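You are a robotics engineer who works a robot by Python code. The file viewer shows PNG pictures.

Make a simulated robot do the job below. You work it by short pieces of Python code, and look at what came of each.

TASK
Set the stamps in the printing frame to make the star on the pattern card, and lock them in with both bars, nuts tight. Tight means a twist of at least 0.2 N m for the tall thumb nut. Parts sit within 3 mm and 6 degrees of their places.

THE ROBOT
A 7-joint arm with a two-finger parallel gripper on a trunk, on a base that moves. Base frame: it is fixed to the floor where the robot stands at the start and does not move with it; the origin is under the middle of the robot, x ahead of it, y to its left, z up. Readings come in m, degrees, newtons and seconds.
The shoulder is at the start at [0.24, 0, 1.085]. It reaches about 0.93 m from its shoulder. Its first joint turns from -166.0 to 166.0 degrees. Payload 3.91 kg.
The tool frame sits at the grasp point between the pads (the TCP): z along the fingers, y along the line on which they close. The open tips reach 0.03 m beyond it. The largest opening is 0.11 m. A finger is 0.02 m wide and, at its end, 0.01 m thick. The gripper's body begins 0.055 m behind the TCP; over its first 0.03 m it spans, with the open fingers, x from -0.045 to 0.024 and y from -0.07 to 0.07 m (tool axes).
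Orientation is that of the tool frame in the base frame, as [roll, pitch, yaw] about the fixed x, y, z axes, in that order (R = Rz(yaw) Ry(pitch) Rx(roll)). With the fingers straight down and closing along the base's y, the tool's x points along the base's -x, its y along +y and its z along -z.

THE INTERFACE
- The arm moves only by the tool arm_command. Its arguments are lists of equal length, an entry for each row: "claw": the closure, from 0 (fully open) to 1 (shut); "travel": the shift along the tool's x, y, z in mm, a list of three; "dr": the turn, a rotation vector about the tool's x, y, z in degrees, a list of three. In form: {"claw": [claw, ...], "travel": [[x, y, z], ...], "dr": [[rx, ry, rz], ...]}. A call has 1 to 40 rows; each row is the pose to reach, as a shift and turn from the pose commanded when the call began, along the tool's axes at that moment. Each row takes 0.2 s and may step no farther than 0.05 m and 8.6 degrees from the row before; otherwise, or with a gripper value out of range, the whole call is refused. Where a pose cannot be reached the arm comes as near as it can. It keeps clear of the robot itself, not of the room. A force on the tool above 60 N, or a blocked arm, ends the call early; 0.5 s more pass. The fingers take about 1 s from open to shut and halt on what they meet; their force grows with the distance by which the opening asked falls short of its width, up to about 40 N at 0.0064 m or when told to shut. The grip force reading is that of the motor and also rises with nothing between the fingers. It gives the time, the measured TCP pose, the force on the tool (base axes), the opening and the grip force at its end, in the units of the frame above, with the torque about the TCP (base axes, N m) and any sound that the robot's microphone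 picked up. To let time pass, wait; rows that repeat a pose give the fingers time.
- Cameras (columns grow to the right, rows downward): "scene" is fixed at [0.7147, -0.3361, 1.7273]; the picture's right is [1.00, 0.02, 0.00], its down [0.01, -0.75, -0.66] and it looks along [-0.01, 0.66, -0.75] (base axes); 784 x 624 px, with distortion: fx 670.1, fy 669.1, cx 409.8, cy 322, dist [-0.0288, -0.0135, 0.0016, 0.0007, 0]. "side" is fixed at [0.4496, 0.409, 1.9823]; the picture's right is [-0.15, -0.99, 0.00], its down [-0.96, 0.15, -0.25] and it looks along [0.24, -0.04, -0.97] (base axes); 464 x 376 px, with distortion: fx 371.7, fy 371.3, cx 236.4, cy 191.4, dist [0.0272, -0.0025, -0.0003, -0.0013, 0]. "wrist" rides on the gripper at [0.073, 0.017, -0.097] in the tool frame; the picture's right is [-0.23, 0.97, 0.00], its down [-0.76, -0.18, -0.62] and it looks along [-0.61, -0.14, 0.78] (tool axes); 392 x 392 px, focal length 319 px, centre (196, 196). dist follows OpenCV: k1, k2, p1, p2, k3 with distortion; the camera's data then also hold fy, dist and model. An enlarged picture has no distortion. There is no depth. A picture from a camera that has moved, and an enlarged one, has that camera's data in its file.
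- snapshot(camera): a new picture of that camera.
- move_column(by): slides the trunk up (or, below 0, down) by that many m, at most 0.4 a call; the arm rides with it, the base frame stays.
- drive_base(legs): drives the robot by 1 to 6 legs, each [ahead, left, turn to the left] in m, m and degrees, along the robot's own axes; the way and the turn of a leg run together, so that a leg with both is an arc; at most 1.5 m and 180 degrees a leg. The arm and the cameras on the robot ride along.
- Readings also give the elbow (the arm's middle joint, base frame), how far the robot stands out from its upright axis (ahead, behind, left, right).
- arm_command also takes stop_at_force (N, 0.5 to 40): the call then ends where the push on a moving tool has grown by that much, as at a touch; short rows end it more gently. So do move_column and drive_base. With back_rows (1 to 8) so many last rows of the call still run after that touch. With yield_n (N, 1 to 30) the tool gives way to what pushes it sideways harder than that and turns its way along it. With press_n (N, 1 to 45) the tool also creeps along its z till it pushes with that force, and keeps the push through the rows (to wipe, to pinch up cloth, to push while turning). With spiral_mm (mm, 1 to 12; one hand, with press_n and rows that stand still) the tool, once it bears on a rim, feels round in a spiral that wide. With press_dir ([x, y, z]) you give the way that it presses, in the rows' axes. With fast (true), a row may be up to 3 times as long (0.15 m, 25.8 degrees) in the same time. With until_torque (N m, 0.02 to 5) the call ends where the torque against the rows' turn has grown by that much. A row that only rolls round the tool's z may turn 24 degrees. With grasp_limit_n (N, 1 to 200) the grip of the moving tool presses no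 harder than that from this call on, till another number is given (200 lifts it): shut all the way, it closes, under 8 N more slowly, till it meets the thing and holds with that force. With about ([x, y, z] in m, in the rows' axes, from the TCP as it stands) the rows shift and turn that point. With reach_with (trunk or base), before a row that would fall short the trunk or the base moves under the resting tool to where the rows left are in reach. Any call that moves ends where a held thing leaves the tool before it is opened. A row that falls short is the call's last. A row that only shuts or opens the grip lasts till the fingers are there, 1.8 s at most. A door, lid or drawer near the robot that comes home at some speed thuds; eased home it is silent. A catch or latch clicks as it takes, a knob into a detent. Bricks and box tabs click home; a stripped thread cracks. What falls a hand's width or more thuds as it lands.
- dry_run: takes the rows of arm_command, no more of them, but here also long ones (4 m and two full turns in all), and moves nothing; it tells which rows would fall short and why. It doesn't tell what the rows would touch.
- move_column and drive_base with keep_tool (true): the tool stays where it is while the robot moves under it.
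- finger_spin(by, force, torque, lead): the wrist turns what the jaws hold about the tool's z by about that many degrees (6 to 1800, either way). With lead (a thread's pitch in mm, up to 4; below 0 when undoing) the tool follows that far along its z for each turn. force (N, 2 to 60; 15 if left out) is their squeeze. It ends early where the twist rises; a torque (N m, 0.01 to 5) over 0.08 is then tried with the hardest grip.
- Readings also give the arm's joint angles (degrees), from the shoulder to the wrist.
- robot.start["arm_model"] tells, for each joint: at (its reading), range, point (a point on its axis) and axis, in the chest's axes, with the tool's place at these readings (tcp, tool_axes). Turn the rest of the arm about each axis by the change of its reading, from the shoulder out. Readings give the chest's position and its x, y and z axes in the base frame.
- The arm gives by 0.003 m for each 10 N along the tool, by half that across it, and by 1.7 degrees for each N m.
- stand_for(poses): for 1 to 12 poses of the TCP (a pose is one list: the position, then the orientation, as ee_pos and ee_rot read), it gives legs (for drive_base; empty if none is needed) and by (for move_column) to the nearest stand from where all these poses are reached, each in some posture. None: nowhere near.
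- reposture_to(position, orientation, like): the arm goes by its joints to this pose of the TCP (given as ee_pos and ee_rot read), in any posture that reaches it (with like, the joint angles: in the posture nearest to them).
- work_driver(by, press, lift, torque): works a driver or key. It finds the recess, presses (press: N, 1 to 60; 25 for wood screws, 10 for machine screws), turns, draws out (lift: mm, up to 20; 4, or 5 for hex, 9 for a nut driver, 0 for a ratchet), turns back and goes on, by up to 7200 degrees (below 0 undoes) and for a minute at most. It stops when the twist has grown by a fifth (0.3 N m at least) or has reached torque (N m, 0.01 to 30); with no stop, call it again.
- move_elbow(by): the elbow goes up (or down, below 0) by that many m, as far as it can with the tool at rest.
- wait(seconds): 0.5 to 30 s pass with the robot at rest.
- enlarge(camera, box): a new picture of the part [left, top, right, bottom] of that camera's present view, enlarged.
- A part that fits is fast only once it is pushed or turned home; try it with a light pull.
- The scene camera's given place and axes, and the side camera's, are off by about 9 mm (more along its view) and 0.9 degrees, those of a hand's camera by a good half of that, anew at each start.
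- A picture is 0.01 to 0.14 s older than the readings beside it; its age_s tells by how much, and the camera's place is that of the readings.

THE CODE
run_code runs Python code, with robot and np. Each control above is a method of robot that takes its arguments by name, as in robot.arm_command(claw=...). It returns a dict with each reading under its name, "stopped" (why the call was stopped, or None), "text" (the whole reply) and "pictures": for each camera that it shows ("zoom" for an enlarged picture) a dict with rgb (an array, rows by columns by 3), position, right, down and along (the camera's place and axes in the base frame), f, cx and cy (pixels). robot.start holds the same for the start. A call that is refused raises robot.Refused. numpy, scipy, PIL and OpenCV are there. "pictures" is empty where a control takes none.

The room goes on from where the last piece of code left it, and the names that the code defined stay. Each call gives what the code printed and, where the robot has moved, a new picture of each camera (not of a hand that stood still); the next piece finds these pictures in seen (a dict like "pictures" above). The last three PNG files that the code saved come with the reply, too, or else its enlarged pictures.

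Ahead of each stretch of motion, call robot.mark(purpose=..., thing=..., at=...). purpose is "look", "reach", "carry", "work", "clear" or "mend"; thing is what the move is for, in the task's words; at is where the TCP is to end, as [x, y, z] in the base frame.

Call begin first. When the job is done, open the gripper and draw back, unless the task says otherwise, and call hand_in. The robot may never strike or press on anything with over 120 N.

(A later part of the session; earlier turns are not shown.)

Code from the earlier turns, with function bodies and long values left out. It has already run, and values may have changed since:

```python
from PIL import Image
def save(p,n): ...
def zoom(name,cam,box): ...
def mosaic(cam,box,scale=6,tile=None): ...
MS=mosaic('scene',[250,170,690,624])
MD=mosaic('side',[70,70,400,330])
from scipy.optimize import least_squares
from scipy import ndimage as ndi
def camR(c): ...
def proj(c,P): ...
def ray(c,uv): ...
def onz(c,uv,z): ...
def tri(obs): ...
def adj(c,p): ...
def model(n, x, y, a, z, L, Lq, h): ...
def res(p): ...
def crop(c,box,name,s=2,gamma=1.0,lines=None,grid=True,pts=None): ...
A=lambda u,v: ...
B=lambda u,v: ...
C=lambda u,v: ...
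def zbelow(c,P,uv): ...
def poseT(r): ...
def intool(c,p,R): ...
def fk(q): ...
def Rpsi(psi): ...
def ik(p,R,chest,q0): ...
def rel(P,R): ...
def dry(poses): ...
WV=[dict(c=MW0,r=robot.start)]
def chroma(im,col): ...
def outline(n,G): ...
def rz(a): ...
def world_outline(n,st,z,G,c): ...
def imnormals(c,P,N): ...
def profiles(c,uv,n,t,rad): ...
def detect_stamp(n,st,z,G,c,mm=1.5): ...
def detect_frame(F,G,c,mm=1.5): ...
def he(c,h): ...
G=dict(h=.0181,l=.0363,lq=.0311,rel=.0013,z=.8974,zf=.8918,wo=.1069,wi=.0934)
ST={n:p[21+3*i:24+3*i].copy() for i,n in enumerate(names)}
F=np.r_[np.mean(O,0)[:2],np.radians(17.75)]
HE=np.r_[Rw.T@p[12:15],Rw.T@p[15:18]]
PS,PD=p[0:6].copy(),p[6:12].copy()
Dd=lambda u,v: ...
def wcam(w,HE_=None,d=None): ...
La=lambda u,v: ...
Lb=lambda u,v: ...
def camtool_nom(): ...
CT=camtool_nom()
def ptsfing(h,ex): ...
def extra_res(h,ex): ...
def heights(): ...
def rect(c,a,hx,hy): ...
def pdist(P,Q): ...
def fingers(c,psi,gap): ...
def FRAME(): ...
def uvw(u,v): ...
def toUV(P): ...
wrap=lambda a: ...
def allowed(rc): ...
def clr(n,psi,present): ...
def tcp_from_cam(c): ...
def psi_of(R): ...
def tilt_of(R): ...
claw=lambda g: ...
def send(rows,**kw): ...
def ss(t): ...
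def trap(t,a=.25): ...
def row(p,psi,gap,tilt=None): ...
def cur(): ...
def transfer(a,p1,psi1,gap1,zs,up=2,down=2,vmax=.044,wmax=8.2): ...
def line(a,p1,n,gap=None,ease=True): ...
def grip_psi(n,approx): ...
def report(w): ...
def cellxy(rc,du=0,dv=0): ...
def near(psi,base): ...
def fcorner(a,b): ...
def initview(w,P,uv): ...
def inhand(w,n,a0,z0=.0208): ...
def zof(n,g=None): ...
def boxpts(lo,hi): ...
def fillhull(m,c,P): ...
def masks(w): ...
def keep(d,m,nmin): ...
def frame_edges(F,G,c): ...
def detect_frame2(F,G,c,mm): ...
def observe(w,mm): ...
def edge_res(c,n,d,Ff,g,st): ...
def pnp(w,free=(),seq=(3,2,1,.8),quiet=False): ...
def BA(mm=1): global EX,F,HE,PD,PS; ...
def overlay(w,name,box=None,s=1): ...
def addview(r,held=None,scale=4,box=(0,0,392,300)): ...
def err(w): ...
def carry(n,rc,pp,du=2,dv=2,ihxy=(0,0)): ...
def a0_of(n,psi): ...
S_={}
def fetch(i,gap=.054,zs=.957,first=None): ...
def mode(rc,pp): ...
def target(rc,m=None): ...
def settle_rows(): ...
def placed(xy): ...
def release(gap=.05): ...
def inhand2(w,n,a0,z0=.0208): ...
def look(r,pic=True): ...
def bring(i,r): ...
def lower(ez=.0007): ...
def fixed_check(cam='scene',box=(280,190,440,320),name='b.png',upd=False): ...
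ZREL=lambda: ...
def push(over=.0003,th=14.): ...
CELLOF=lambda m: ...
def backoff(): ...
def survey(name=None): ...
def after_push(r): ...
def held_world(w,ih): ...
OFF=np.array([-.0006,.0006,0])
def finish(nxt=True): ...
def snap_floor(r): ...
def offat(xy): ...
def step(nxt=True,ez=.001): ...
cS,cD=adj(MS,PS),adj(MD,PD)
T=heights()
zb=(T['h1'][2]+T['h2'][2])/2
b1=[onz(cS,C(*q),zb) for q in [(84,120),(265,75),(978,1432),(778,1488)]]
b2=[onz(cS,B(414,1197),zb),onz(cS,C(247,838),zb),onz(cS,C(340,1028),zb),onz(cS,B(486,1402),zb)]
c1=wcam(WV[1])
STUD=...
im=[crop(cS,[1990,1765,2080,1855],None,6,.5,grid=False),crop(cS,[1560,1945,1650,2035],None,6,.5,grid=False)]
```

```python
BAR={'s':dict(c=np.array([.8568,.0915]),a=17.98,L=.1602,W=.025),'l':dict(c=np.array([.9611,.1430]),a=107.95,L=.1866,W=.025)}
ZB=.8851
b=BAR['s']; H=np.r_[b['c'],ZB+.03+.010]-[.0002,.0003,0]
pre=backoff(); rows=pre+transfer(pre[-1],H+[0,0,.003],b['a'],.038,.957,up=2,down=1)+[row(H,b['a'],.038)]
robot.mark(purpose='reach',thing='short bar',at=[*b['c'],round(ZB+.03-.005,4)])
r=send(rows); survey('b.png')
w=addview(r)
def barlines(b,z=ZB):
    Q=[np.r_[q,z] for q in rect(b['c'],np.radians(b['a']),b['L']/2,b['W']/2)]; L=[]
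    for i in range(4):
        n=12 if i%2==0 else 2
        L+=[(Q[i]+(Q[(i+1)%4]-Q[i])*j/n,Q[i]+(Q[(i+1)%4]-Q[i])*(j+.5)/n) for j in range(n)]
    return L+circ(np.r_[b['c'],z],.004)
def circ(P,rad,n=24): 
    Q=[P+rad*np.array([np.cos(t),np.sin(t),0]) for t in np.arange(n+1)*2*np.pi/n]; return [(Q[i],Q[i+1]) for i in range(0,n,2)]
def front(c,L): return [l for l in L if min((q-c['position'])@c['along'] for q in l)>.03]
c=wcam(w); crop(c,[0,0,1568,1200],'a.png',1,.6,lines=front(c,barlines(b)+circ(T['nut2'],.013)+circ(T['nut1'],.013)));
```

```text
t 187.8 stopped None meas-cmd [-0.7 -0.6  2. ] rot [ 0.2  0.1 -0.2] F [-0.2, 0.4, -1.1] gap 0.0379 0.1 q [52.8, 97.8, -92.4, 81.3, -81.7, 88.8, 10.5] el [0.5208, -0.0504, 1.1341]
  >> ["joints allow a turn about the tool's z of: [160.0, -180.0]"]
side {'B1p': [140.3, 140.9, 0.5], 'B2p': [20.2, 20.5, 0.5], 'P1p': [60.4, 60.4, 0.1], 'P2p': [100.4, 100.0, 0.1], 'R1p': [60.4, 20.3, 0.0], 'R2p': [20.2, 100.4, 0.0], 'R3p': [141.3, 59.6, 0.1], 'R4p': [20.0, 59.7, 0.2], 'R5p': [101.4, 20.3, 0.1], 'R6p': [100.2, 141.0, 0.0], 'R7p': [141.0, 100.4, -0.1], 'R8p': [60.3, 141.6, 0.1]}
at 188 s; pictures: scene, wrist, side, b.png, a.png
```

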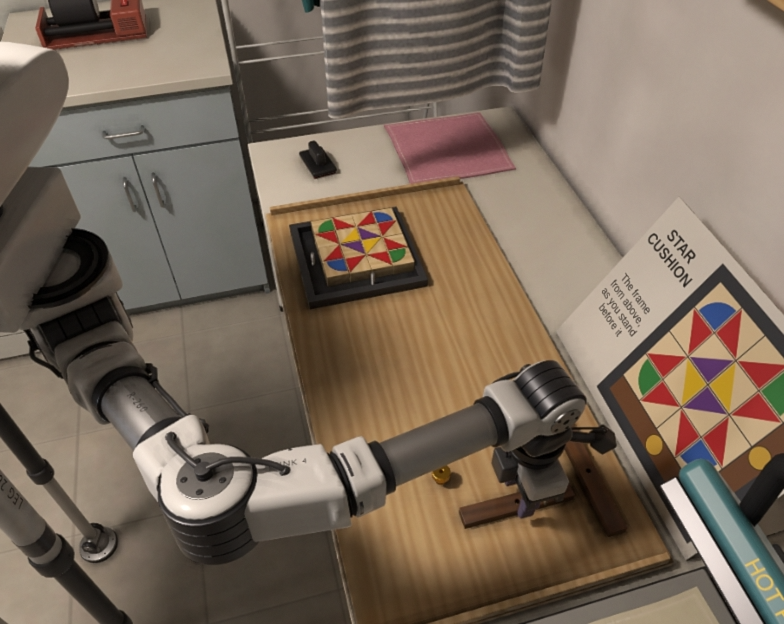

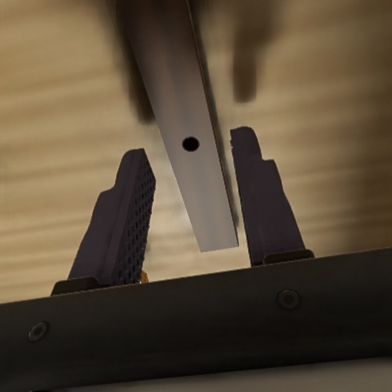

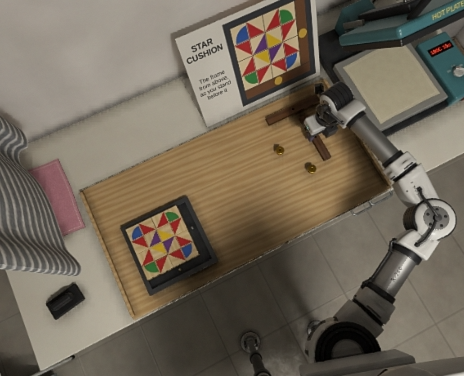

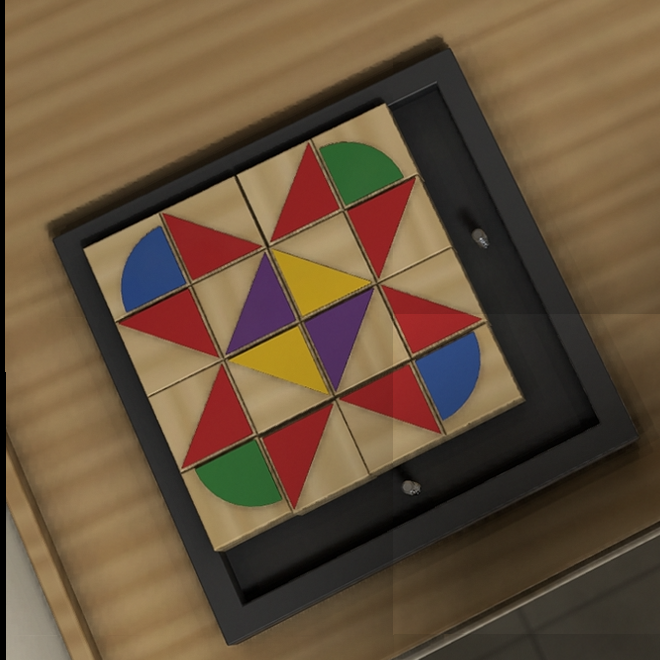

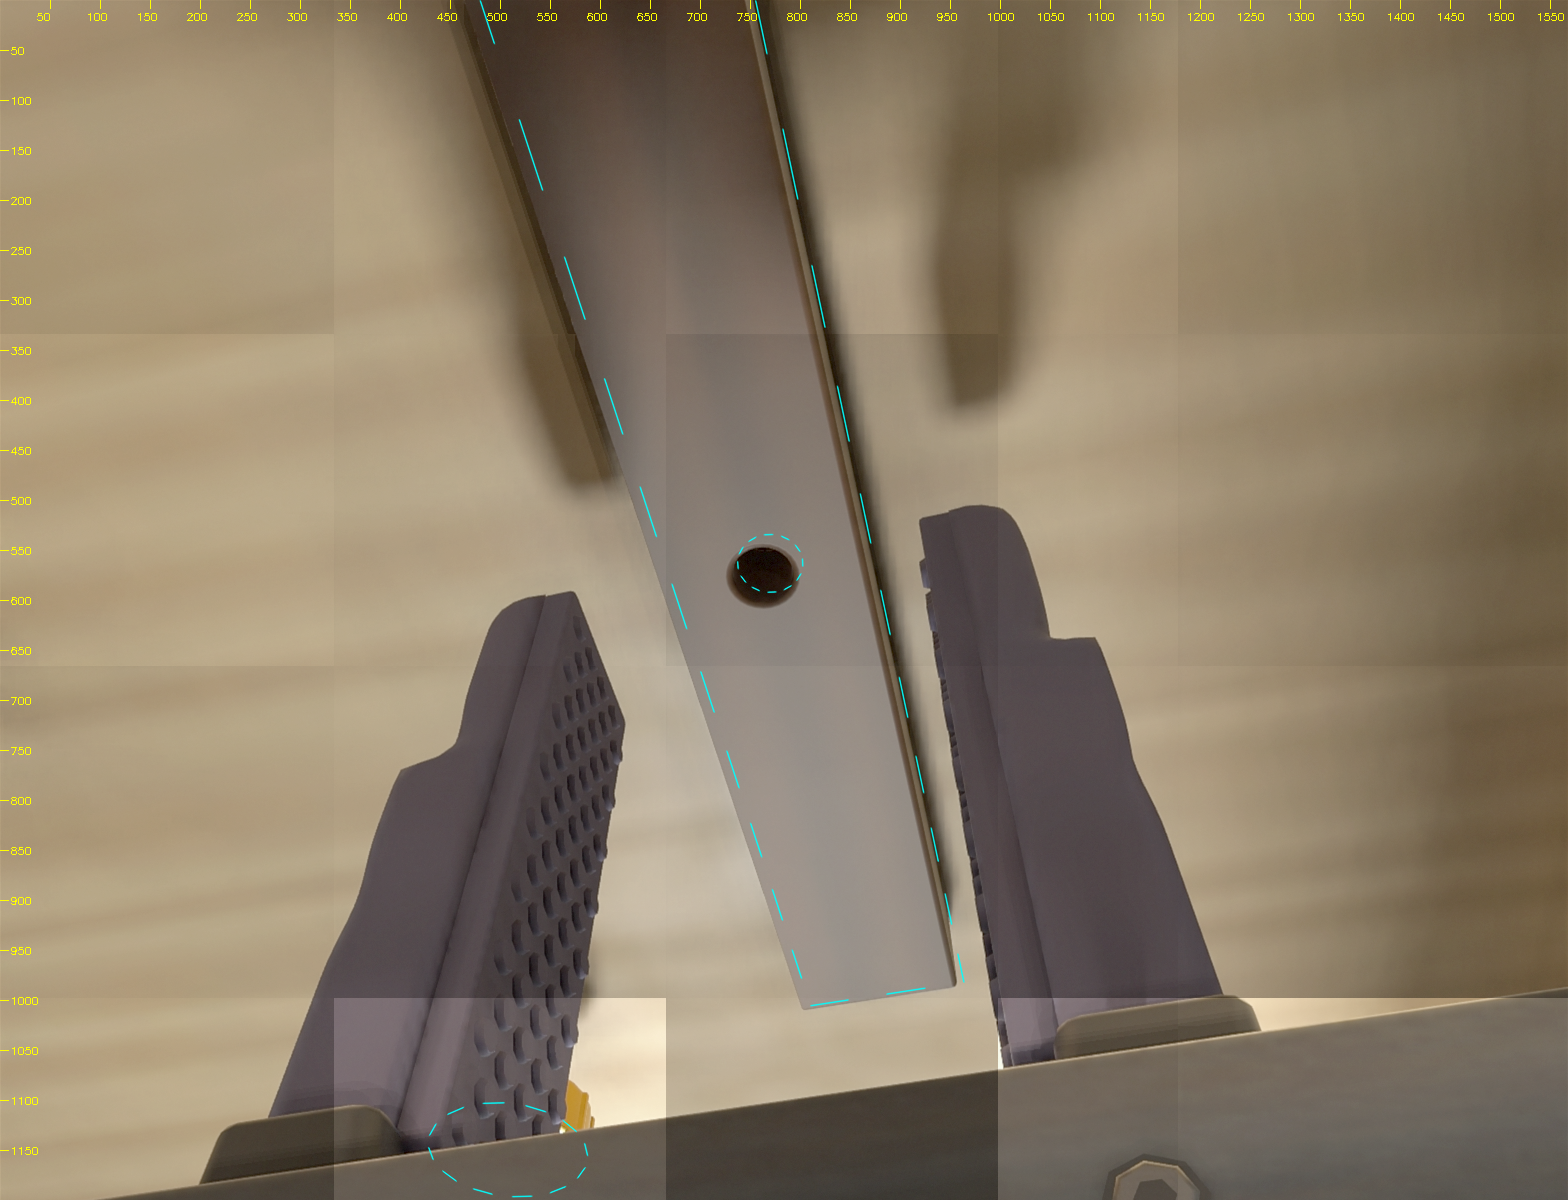

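```python
def barP(b,x,y,z=ZB): return np.r_[b['c']+rz(np.radians(b['a']))@[x,y],z]
def pnp_pts(w,P,uv,sig=1.5):
    s=least_squares(lambda d:np.r_[(proj(wcam(w,None,d),P)-uv).ravel()/sig,d[:3]/.001,d[3:]/.0015],w['d'],x_scale='jac'); w['d']=s.x; print('d',(s.x[:3]*1000).round(2),'res',(s.fun[:-6]*sig).round(1)); report(w)
pnp_pts(w,np.array([barP(b,0,0),barP(b,-b['L']/2,.0125,ZB-.0003),barP(b,-b['L']/2,-.0125,ZB-.0003)]),np.array([(763,576),(803,1010),(957,986)]))
c=wcam(w); crop(c,[400,0,1100,1100],'a.png',1.3,.6,lines=front(c,barlines(b)))
m=mosaic('scene',[490,470,570,540]); cm=adj(m,PS)
def fingerlines(w):
    pt,Rt=tcp_from_cam(wcam(w)); g=w['r']['finger_gap']/2+.0005; L=[]
    for s in (1,-1):
        Q=[pt+Rt@q for q in np.array([(.0097,s*g,.03),(-.0097,s*g,.03),(-.0097,s*(g+.01),.03),(.0097,s*(g+.01),.03)])]
        L+=[(Q[i],Q[(i+1)%4]) for i in range(4)]
    return L
crop(cm,[100,100,400,400],'b.png',3,.5,lines=fingerlines(w)+barlines(b));
```

```text
d [ 1.7  -0.66  0.1 ] res [-0.4 -1.2  1.3  0.2 -0.5  0.9]
true-cmd mm [-0.24 -0.1   1.38] rot [ 0.23 -0.08 -0.08] true-ee [ 0.5  0.5 -0.6]
at 188 s; pictures: a.png, b.png
```

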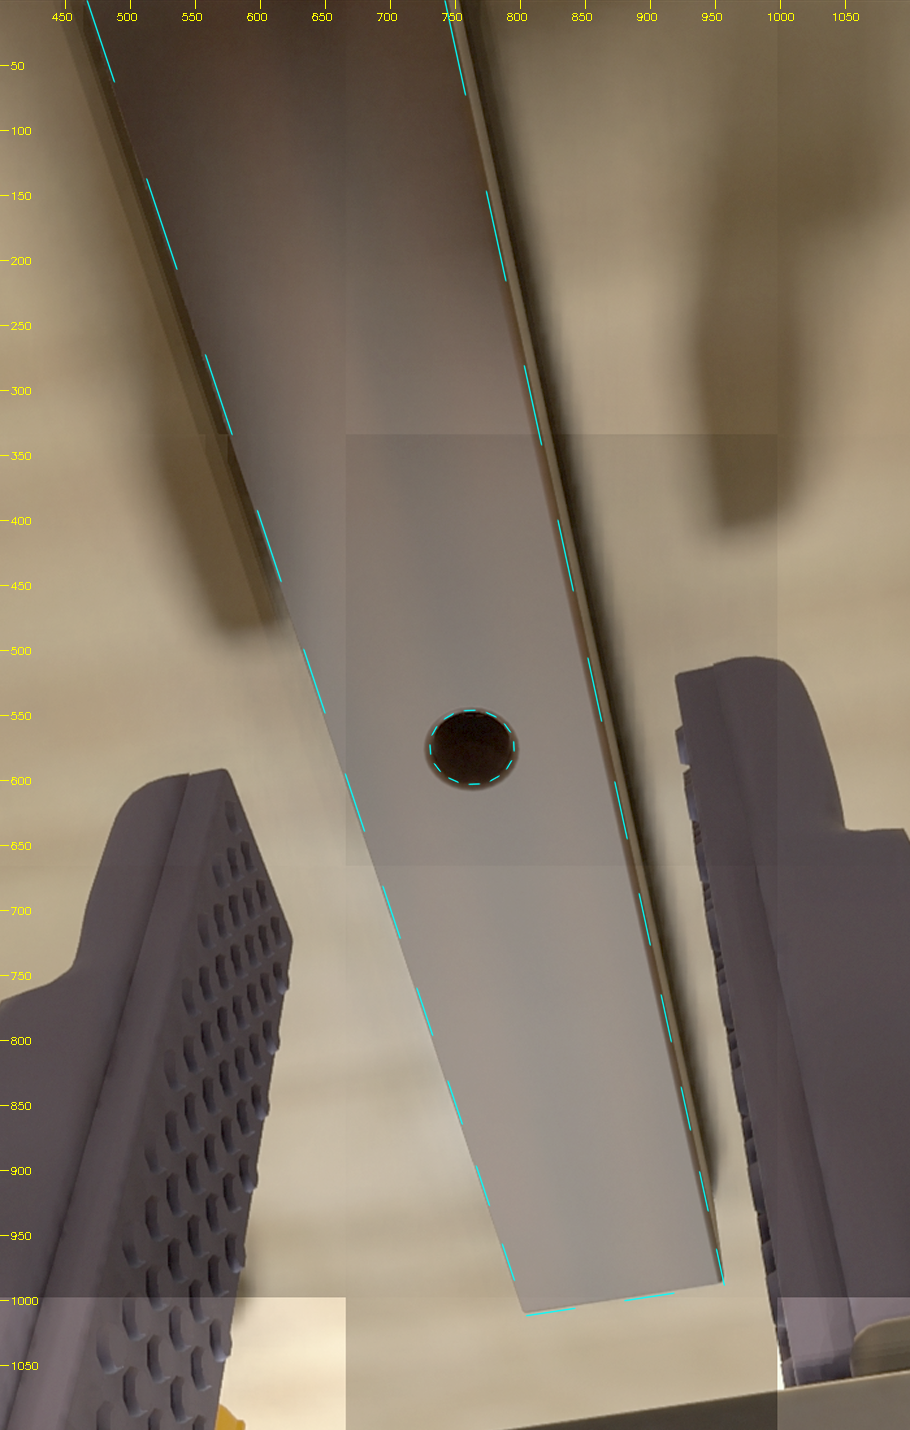

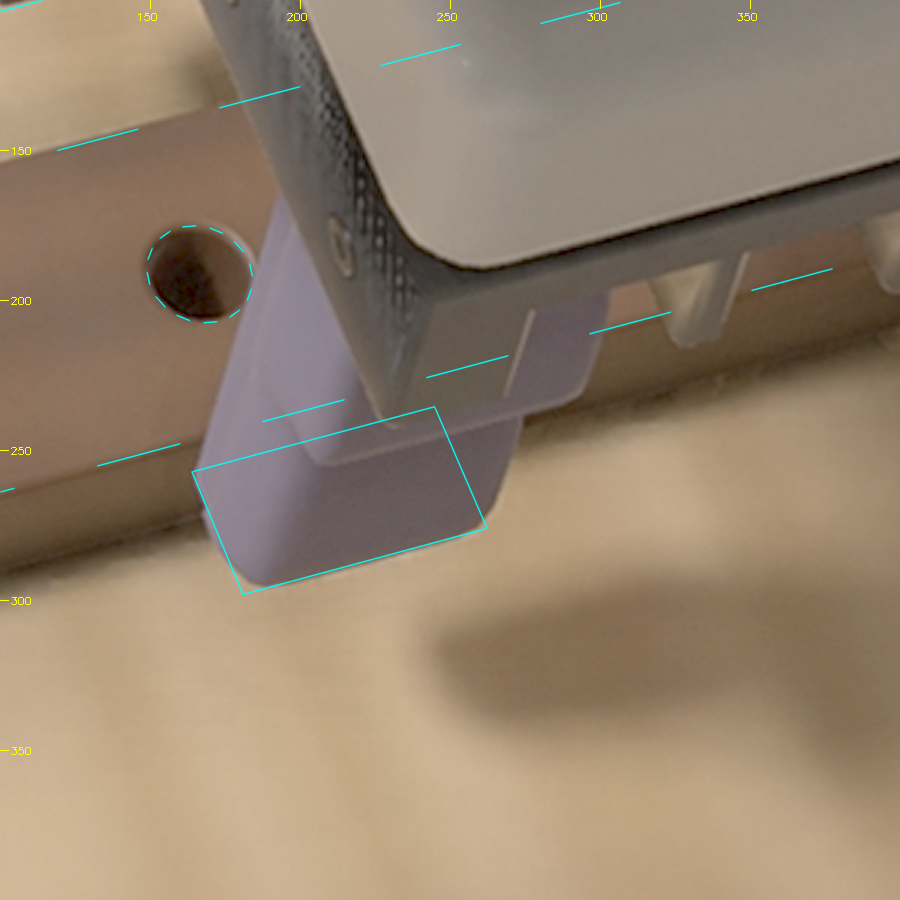

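```python
e,dp=err(w); a=cur(); P=np.r_[b['c'],ZB+.03-.0045]-e; GB=.0205
rows=[row(a[0]+(P-a[0])*s_,b['a']-dp,.038) for s_ in (.25,.65,.92,1)]+[row(P,b['a']-dp,GB)]
robot.mark(purpose='reach',thing='short bar',at=P.round(4).tolist())
r=send(rows)
wg=addview(r); c=wcam(wg); crop(c,[400,0,1100,1100],'b.png',1,.6)
if .021<r['finger_gap']<.027:
    FA=np.degrees(F[2]); H=np.r_[STUD['R'][:2],.946]-np.array([-.001,0,0])
    rows=transfer(cur(),H+[0,0,.002],FA,GB,.96,up=2,down=1,vmax=.04)+[row(H,FA,GB)]
    robot.mark(purpose='carry',thing='short bar',at=[*STUD['R'][:2].round(4),.9315])
    r=send(rows)
    HB=lambda L:((-L/2,-.0135,.024),(.06,.0135,.04))
    w=addview(r,HB(b['L'])); pnp(w); overlay(w,'a.png')
```

```text
t 190.3 stopped None meas-cmd [-0.8  0.1 -0.6] rot [ 0.2  0.1 -0.3] F [-0.1, -0.3, 0.6] gap 0.0251 23.4 q [52.6, 96.5, -93.5, 81.4, -82.8, 87.4, 10.8] el [0.5229, -0.0514, 1.1286]
  >> ["joints allow a turn about the tool's z of: [160.0, -180.0]"]
t 194.6 stopped None meas-cmd [-0.2  0.4  1. ] rot [ 0.2  0.1 -0.2] F [-0.6, -0.5, -0.1] gap 0.0251 24.5 q [16.0, 105.4, -90.4, 111.0, -75.7, 83.9, 76.5] el [0.6198, 0.1508, 1.1809]
  >> ["joints allow a turn about the tool's z of: [100.0, -250.0]"]
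pnp {'R8p': 24, 'R3p': 21, 'P2p': 24, 'G1p': 12, 'G2p': 21, 'R5p': 14, 'Y2p': 19, 'Y1p': 16, 'F': 30} rms 0.79 d [ 0.4 -1.2 -1.4] [0.01 0.02 0.09]
true-cmd mm [-0.86  1.79  1.78] rot [ 0.26 -0.02 -0.05] true-ee [-0.6  1.4  0.8]
at 195 s; pictures: scene, wrist, side, b.png, a.png
```

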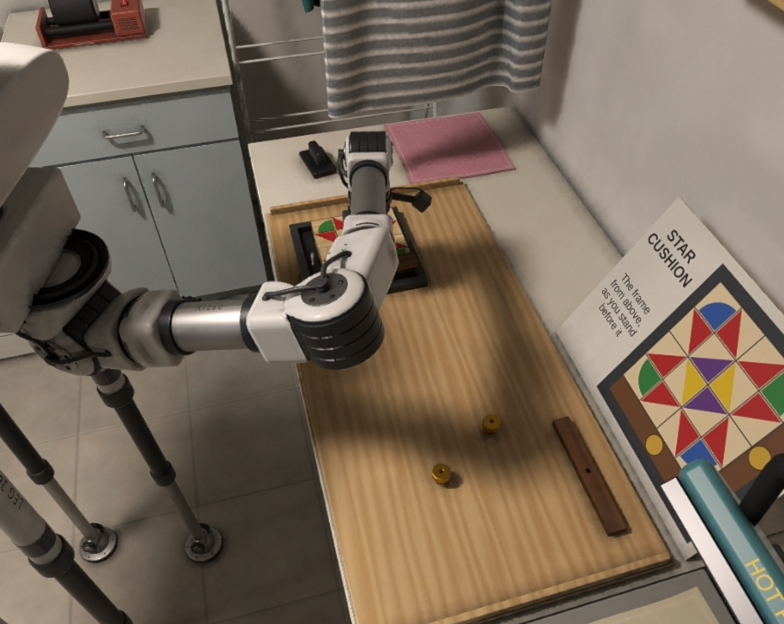

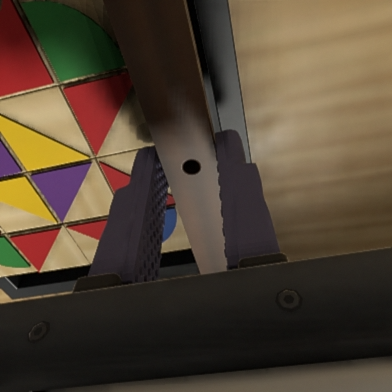

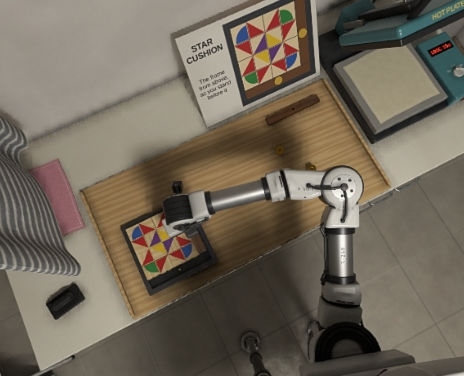

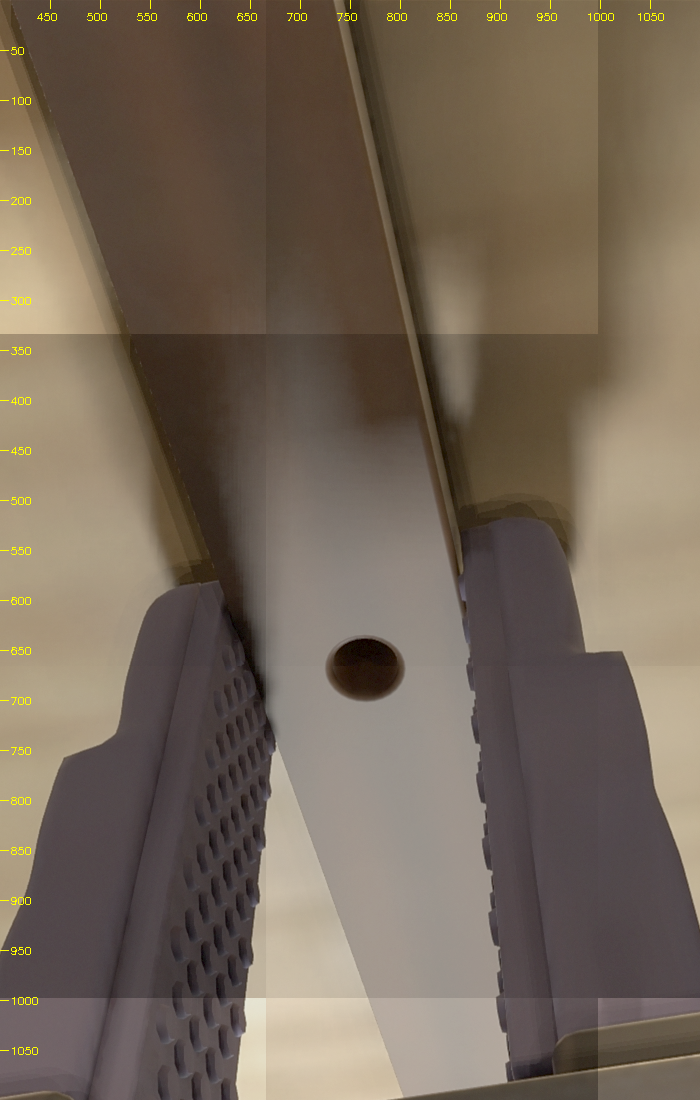

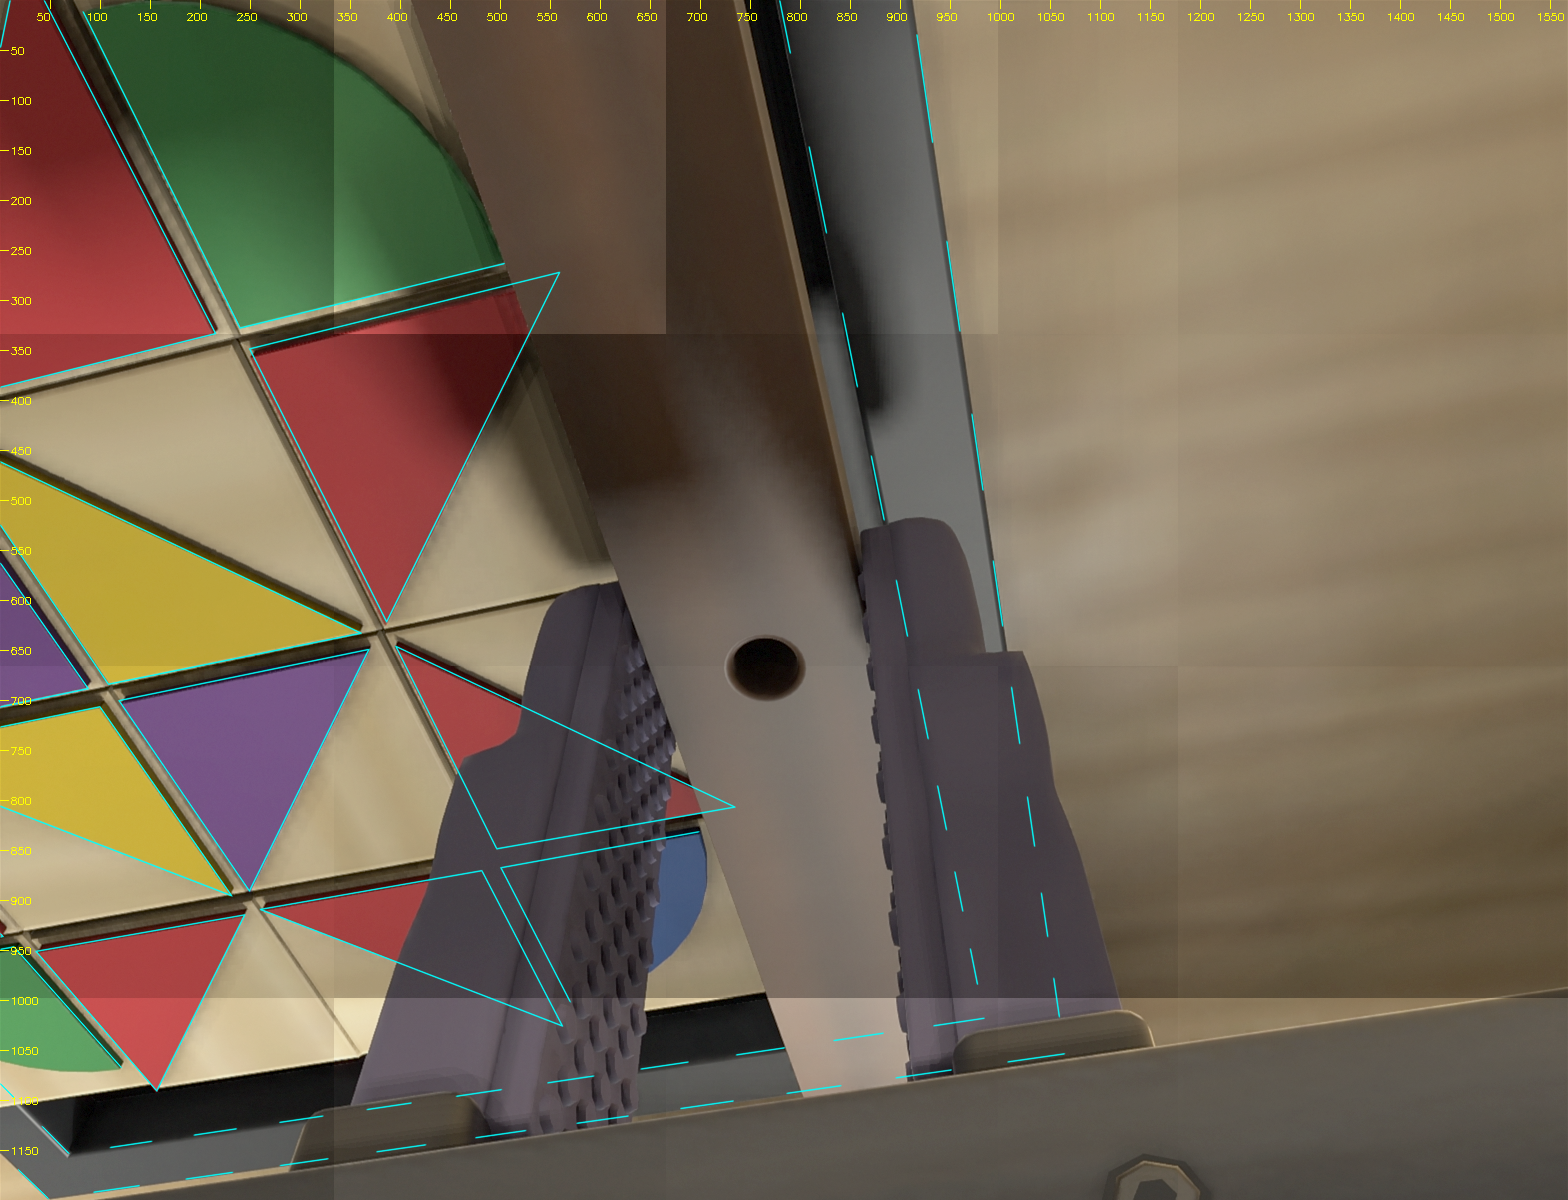

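```python
def toolcam(w):
    ct=he(dict(CT,f=w['c']['f'],cx=w['c']['cx'],cy=w['c']['cy'],rgb=w['c']['rgb']),HE); Rf=np.diag([1,-1,-1.])
    c=dict(ct); c.update({k_:Rf@ct[k_] for k_ in ('position','right','down','along')}); return c
def edgepts(c,P,N,rad=10,sign=0):
    uv,nn,t=imnormals(c,P,N); s,pr,ok=profiles(c,uv,nn,t,rad); lg=np.log(pr+8)
    g=np.linalg.norm(ndi.gaussian_filter1d(lg,2.5,axis=1,order=1),axis=2); j=8+np.argmax(g[:,8:-8],1); i=np.arange(len(j))
    d=.5*(g[i,j-1]-g[i,j+1])/(g[i,j-1]-2*g[i,j]+g[i,j+1]-1e-12)
    return (uv+nn*(s[j]+.5*np.clip(d,-1,1))[:,None])[ok]
def hole_fit(c,P0,rad=.0043):
    P=np.array(P0,float)
    for it in range(3):
        t=np.linspace(0,2*np.pi,36,endpoint=False); N=np.c_[np.cos(t),np.sin(t),0*t]
        uv,nn,tt=imnormals(c,P+N*rad,N); s,pr,ok=profiles(c,uv,nn,tt*.3,8 if it==0 else 5); m=ndi.gaussian_filter1d(pr.mean(2),1,axis=1)
        out=m[:,-6:].mean(1); Q=[]
        for i in range(36):
            thr=out[i]*.8; j=np.where(m[i]<thr)[0]
            if len(j) and j[-1]<len(s)-1: j=j[-1]; Q.append(uv[i]+nn[i]*(s[j]+.5*(thr-m[i,j])/(m[i,j+1]-m[i,j])))
        X=onz(c,np.array(Q),P[2])[:,:2]
        sol=least_squares(lambda x:(np.linalg.norm(X-x[:2],axis=1)-x[2])*1e4,[*P[:2],rad],loss='soft_l1',x_scale=1e-3); P[:2]=sol.x[:2]; rad=sol.x[2]
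    return P,rad
def barhand(w,z,xs):
    c=toolcam(w); P,rad=hole_fit(c,np.r_[onz(c,w['hole'],z)[:2],z])
    Q=edgepts(c,np.c_[xs,0*xs+P[1]+.0123,0*xs+z],np.tile([0,1.,0],(len(xs),1)),8); X=onz(c,Q,z)
    sol=least_squares(lambda x:(X[:,1]-x[0]-x[1]*(X[:,0]-P[0]))*1e4,[.0125,0],loss='cauchy',x_scale=1e-3)
    print('z',round(z*1000,2),'hole',(P[:2]*1000).round(2),'r',round(rad*1000,3),'edge-hole',round((sol.x[0]-P[1])*1000,3),'yaw',np.degrees(sol.x[1]).round(2),'mad',np.median(np.abs(sol.fun)).round(2)); return P,sol.x
wg['hole']=w['hole']=(765,668)
xs=np.r_[np.linspace(.016,.058,14),np.linspace(-.07,-.025,12)]
for z in (-.0255,-.0245,-.0235): barhand(wg,z,xs); barhand(w,z,xs)
print('reading z at grasp',wg['r']['ee_pos'][2],tcp_from_cam(he(wg['c'],HE))[0][2],'=> bar top below TCP',(wg['r']['ee_pos'][2]-ZB)*1000,(tcp_from_cam(he(wg['c'],HE))[0][2]-ZB)*1000)
```

```text
z -25.5 hole [-2.81  0.43] r 4.599 edge-hole 12.899 yaw 0.05 mad 0.29
z -25.5 hole [-2.81  0.26] r 4.528 edge-hole 13.068 yaw -0.01 mad 0.36
z -24.5 hole [-2.16  0.26] r 4.562 edge-hole 12.792 yaw 0.05 mad 0.19
z -24.5 hole [-2.15  0.09] r 4.491 edge-hole 12.99 yaw 0.05 mad 0.33
z -23.5 hole [-1.5  0.1] r 4.524 edge-hole 12.697 yaw 0.05 mad 0.14
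z -23.5 hole [-1.5  -0.07] r 4.454 edge-hole 12.897 yaw 0.06 mad 0.46
reading z at grasp 0.9086 0.9083141802707643 => bar top below TCP 23.499999999999964 23.214180270764274
at 195 s; pictures: none, as the robot has not moved
```

```python
def pnp2(w,sig=.0003,wf=2.0):
    ob=observe(w,1.0); free=[n for n,d in ob if n!='F']; s0={n:ST[n].copy() for n in free}
    def f(x):
        st=dict(ST); st.update({n:x[6+3*i:9+3*i] for i,n in enumerate(free)}); c=wcam(w,None,x[:6])
        return np.concatenate([edge_res(c,n,d,F,G,st)*(wf if n=='F' else .6) for n,d in ob]+[x[:3]/.001,x[3:6]/.0015]+[(st[n]-s0[n])/[sig,sig,.004] for n in free])
    s=least_squares(f,np.concatenate([w['d']]+[ST[n] for n in free]),x_scale='jac',max_nfev=30); w['d']=s.x[:6].copy()
    print('pnp2 rms',np.sqrt(np.mean(s.fun**2)).round(2),{n:toUV(s.x[6+3*i:8+3*i]).round(1).tolist() for i,n in enumerate(free)}); report(w)
def barworld(w,hb,L,W=.0257):
    pt,Rt=tcp_from_cam(wcam(w)); Rf=Rt@np.diag([1,-1,-1.]); f=lambda x,y,z=0:pt+Rf@(hb+[x,y,z])
    print('hole bottom uv',toUV(f(0,0,-.013)).round(2),'z top',f(0,0)[2].round(4),'tip z',(pt[2]-.03).round(4),'yaw to frame',round((psi_of(Rt)-np.degrees(F[2])+45)%90-45,2),'bottom corners',[np.r_[toUV(f(x,y,-.013)),f(x,y,-.013)[2]*1000].round(1).tolist() for x in (L/2,-L/2) for y in (W/2,-W/2)])
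    return f(0,0,-.013),(psi_of(Rt)-np.degrees(F[2])+45)%90-45,f
hb=np.array([-.0015,0,-.0235])
barworld(w,hb,.161); pnp2(w); hp,da,f_=barworld(w,hb,.161)
c=wcam(w); crop(c,[700,0,1050,560],'a.png',2,.5,lines=[(f_(x,y,z),f_(x+.004,y,z)) for x in np.arange(.01,.06,.008) for y,z in ((-.01285,0),(-.01285,-.013))]+[(np.r_[uvw(u,v),G['zf']],np.r_[uvw(u,v+4),G['zf']]) for u in (188.4,201.9) for v in range(10,80,8)]);
```

```text
hole bottom uv [173.28  81.87] z top 0.9243 tip z 0.9178 yaw to frame -0.05 bottom corners [[160.5, 1.4, 911.5], [186.2, 1.4, 911.4], [160.4, 162.4, 911.2], [186.1, 162.4, 911.1]]
pnp2 rms 0.55 {'R8p': [60.4, 141.1], 'R3p': [141.0, 60.1], 'P2p': [100.3, 100.1], 'G2p': [141.4, 20.2], 'R5p': [101.4, 20.2], 'Y2p': [100.5, 60.0], 'Y1p': [60.5, 100.1]}
true-cmd mm [-0.91  1.79  1.59] rot [ 0.34 -0.1  -0.12] true-ee [-0.7  1.4  0.6]
hole bottom uv [173.23  81.86] z top 0.9241 tip z 0.9176 yaw to frame -0.12 bottom corners [[160.5, 1.3, 911.4], [186.2, 1.4, 911.3], [160.2, 162.3, 910.9], [185.9, 162.4, 910.7]]
at 195 s; pictures: a.png
```

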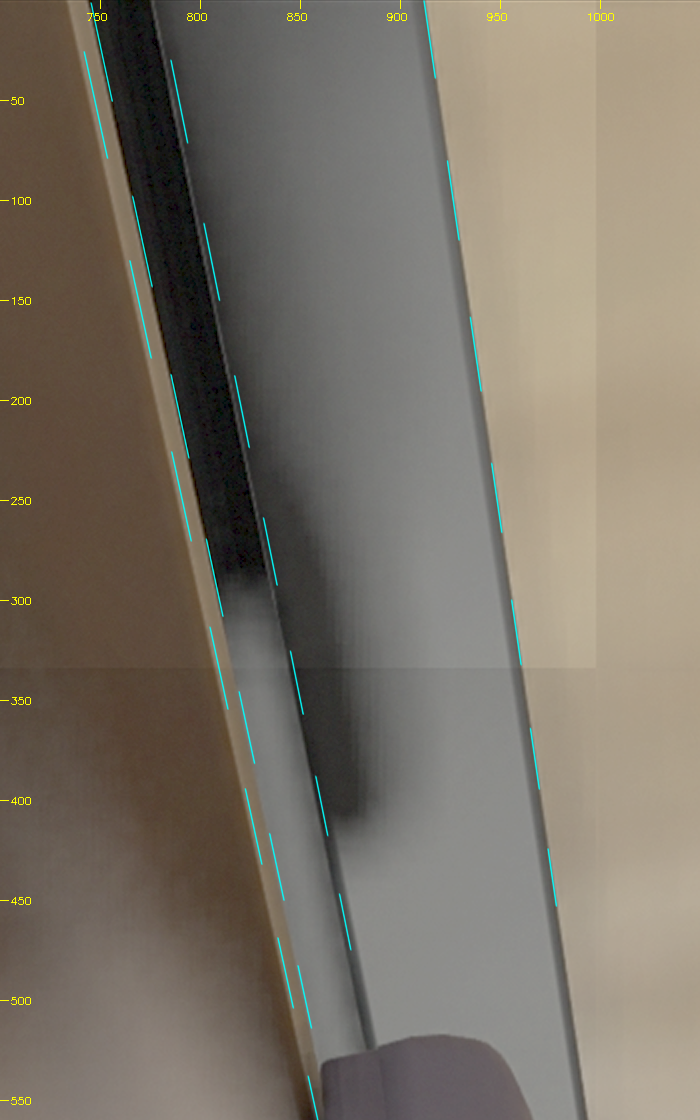

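```python
def barmove(t,zbot,n=3,dpsi=None,thing='short bar',**kw):
    a=cur(); P=a[0]+np.r_[uvw(*t)-hp[:2],zbot-hp[2]]; psi=a[3]-(da if dpsi is None else dpsi)
    rows=[row(np.r_[P[:2],a[0][2]+(P[2]-a[0][2])*float(ss(i/n))],psi,a[2]) for i in range(1,n+1)]
    robot.mark(purpose='carry',thing=thing,at=P.round(4).tolist()); return send(rows,**kw)
def barlook(r,L):
    global w,hp,da,f_
    w=addview(r,HB(L)); pnp(w,quiet=True); pnp2(w); hp,da,f_=barworld(w,hb,L)
    P,rad=hole_fit(toolcam(w),hb); print('hole in hand',(P*1000).round(2))
r=barmove((175.1,81.3),.9052); barlook(r,.161); overlay(w,'a.png',box=[300,0,1200,1100],s=.8);
```

```text
t 195.7 stopped None meas-cmd [ 0.   2.9 -0.3] rot [ 0.2  0.1 -0.3] F [-0.5, -0.4, 0.6] gap 0.0251 24.1 q [16.2, 104.9, -91.2, 111.1, -76.4, 83.4, 76.2] el [0.6194, 0.1504, 1.1764]
  >> ["joints allow a turn about the tool's z of: [100.0, -250.0]"]
pnp2 rms 0.37 {'R8p': [60.3, 141.3], 'R3p': [140.9, 60.1], 'P2p': [100.3, 100.1], 'G2p': [141.3, 20.2], 'R5p': [101.3, 20.2], 'Y2p': [100.7, 60.1], 'Y1p': [60.4, 100.3]}
true-cmd mm [0.15 1.88 0.84] rot [ 0.2   0.01 -0.15] true-ee [ 0.1 -1.   1.2]
hole bottom uv [175.4   80.35] z top 0.9175 tip z 0.911 yaw to frame -0.03 bottom corners [[162.6, -0.2, 904.6], [188.3, -0.1, 904.5], [162.5, 160.8, 904.4], [188.2, 160.9, 904.3]]
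hole in hand [ -1.51  -0.07 -23.5 ]
at 196 s; pictures: scene, wrist, side, a.png
```

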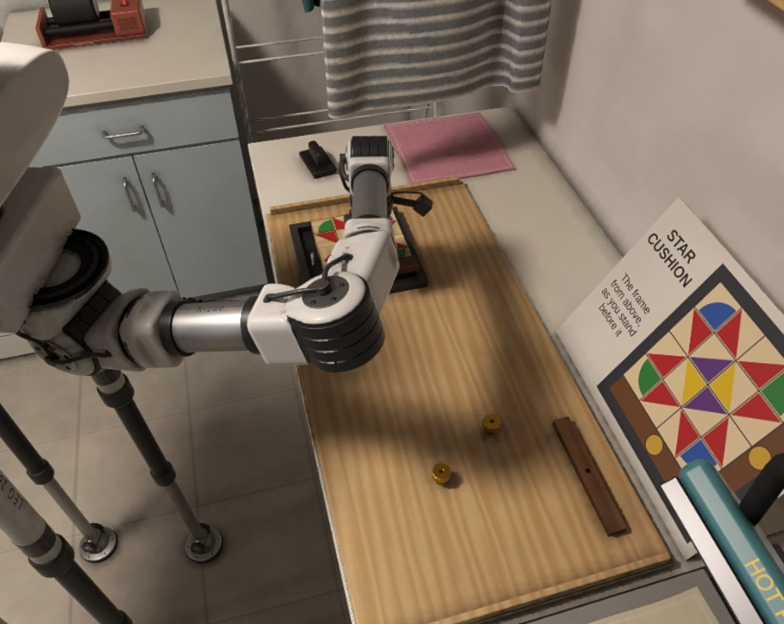

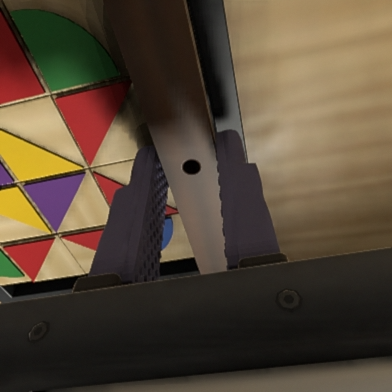

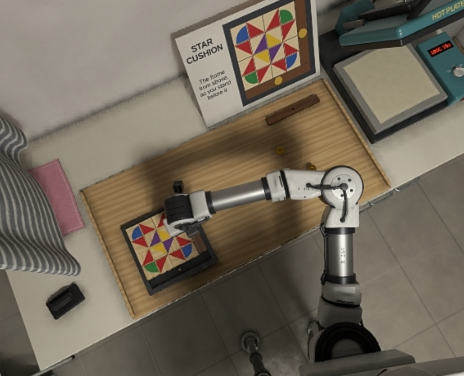

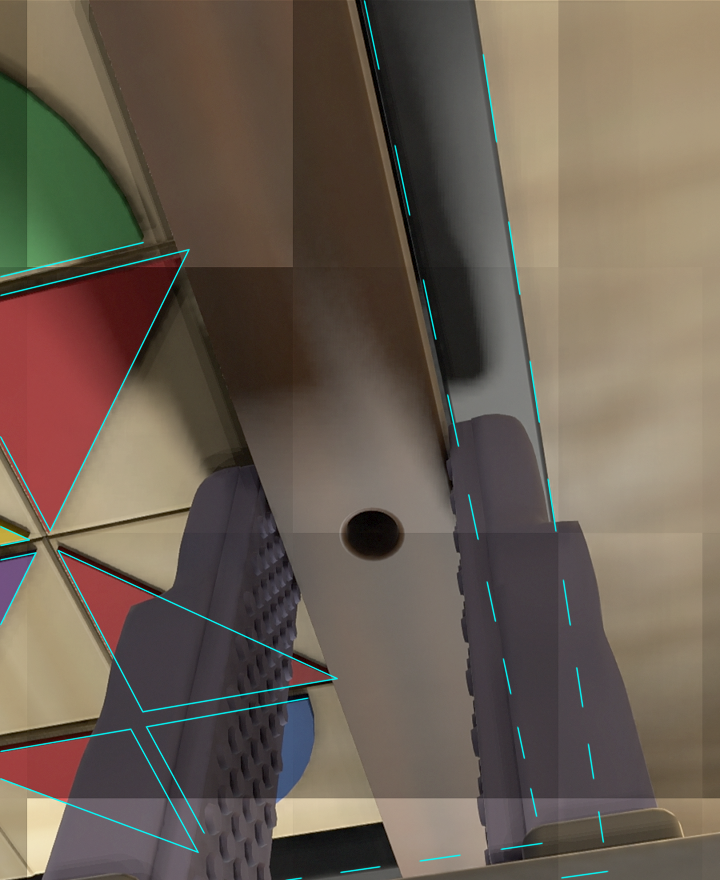

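```python
def bardown(t0,t1,ztip,thing):
    a=cur(); tipnow=tcp_from_cam(wcam(w))[0][2]-.03; dz=ztip-tipnow
    P0=a[0]+np.r_[uvw(*t0)-hp[:2],0]; P1=a[0]+np.r_[uvw(*t1)-hp[:2],dz]; psi=a[3]-da
    rows=[row(P0+[0,0,dz*s_],psi,a[2]) for s_ in (.05,.3,.6)]+[row((P0+P1)/2+[0,0,dz*.4],psi,a[2]),row(P1,psi,a[2])]
    robot.mark(purpose='carry',thing=thing,at=P1.round(4).tolist()); return send(rows,stop_at_force=7)
r=bardown((175.1,81.2),(174.5,81.3),.9022,'short bar'); barlook(r,.161); overlay(w,'a.png',box=[300,0,1200,1100],s=1);
```

```text
t 197.0 stopped None meas-cmd [ 0.4 -0.1  0.5] rot [ 0.2  0.1 -0.3] F [-0.4, 1.1, -0.9] gap 0.0251 23.8 q [16.1, 104.4, -92.1, 111.5, -77.3, 82.6, 76.6] el [0.6234, 0.1488, 1.177]
  >> ["joints allow a turn about the tool's z of: [100.0, -250.0]"]
pnp2 rms 0.4 {'R8p': [60.3, 141.2], 'R3p': [140.9, 60.0], 'P2p': [100.3, 100.0], 'G2p': [141.3, 20.1], 'R5p': [101.4, 20.1], 'Y2p': [100.7, 60.7], 'Y1p': [60.5, 100.3]}
true-cmd mm [0.16 1.06 0.58] rot [ 0.19 -0.02 -0.21] true-ee [-0.3  1.1  0. ]
hole bottom uv [175.3   81.53] z top 0.9084 tip z 0.9019 yaw to frame -0.06 bottom corners [[162.5, 1.0, 895.6], [188.2, 1.0, 895.5], [162.4, 162.0, 895.4], [188.1, 162.0, 895.3]]
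hole in hand [ -1.5   -0.07 -23.5 ]
at 197 s; pictures: scene, wrist, side, a.png
```

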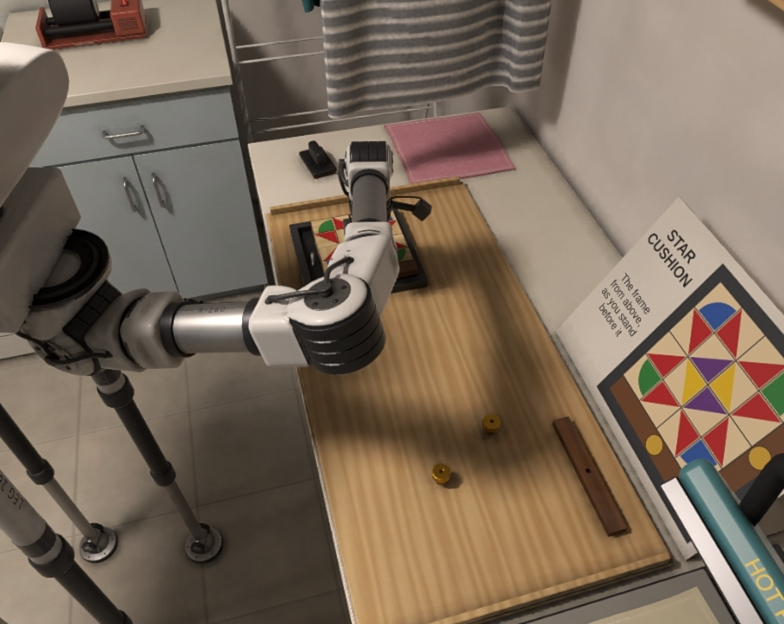

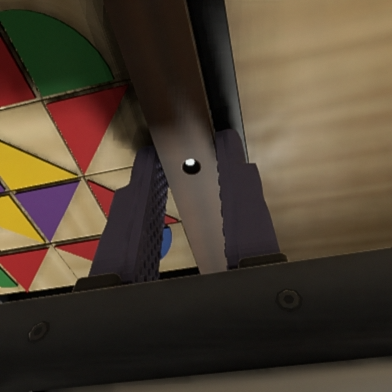

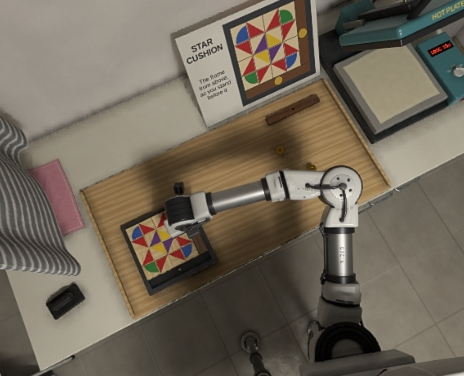

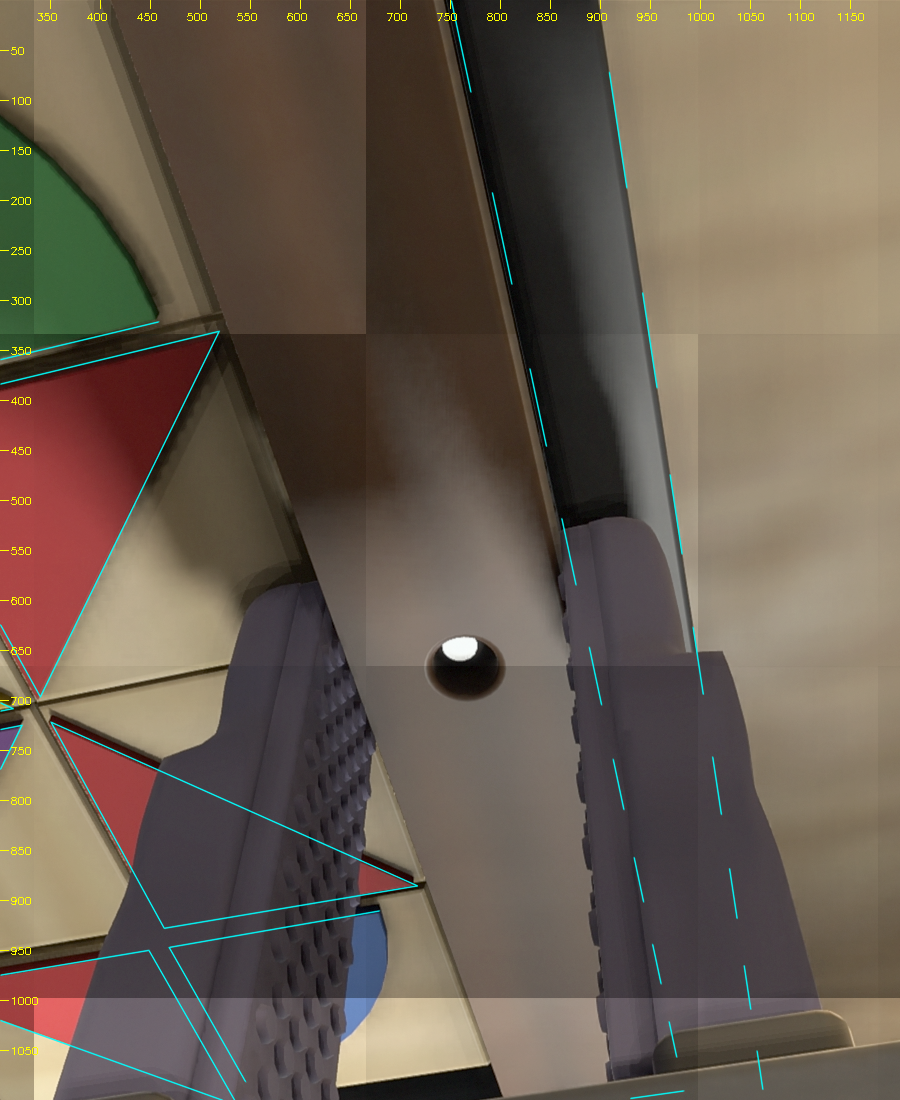

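```python
print('stud seen',toUV(onz(wcam(w),(760,644),.9035)))
a=cur(); P=a[0]+np.r_[uvw(174.15,81.3)-hp[:2],-.0003]
robot.mark(purpose='carry',thing='short bar',at=P.round(4).tolist())
r=send([row(P,a[3]+.06,GB)]*2); barlook(r,.161)
c=wcam(w); crop(c,[700,0,1050,720],'a.png',1.5,.5,lines=[(np.r_[uvw(u,v),G['zf']],np.r_[uvw(u,v+4),G['zf']]) for u in (188.4,201.9) for v in range(10,80,8)]);
```

```text
stud seen [174.6495  81.2648]
t 197.5 stopped None meas-cmd [ 0.9  0.2 -0.9] rot [ 0.2  0.1 -0.4] F [0.3, -0.6, 0.4] gap 0.0251 22.9 q [15.9, 104.3, -92.2, 111.4, -77.4, 82.6, 76.7] el [0.6213, 0.1488, 1.1735]
  >> ["joints allow a turn about the tool's z of: [100.0, -250.0]"]
pnp2 rms 0.36 {'R8p': [60.3, 141.2], 'R3p': [140.9, 60.0], 'P2p': [100.3, 100.0], 'G2p': [141.3, 20.1], 'R5p': [101.4, 20.1], 'Y2p': [100.6, 60.8], 'Y1p': [60.5, 100.3]}
true-cmd mm [ 0.23  0.91 -0.27] rot [ 0.25 -0.01 -0.24] true-ee [-0.6  0.7  0.6]
hole bottom uv [174.27  81.27] z top 0.9073 tip z 0.9008 yaw to frame -0.03 bottom corners [[161.5, 0.8, 894.5], [187.2, 0.8, 894.4], [161.4, 161.8, 894.2], [187.1, 161.8, 894.1]]
hole in hand [ -1.53  -0.07 -23.5 ]
at 198 s; pictures: scene, wrist, side, a.png
```

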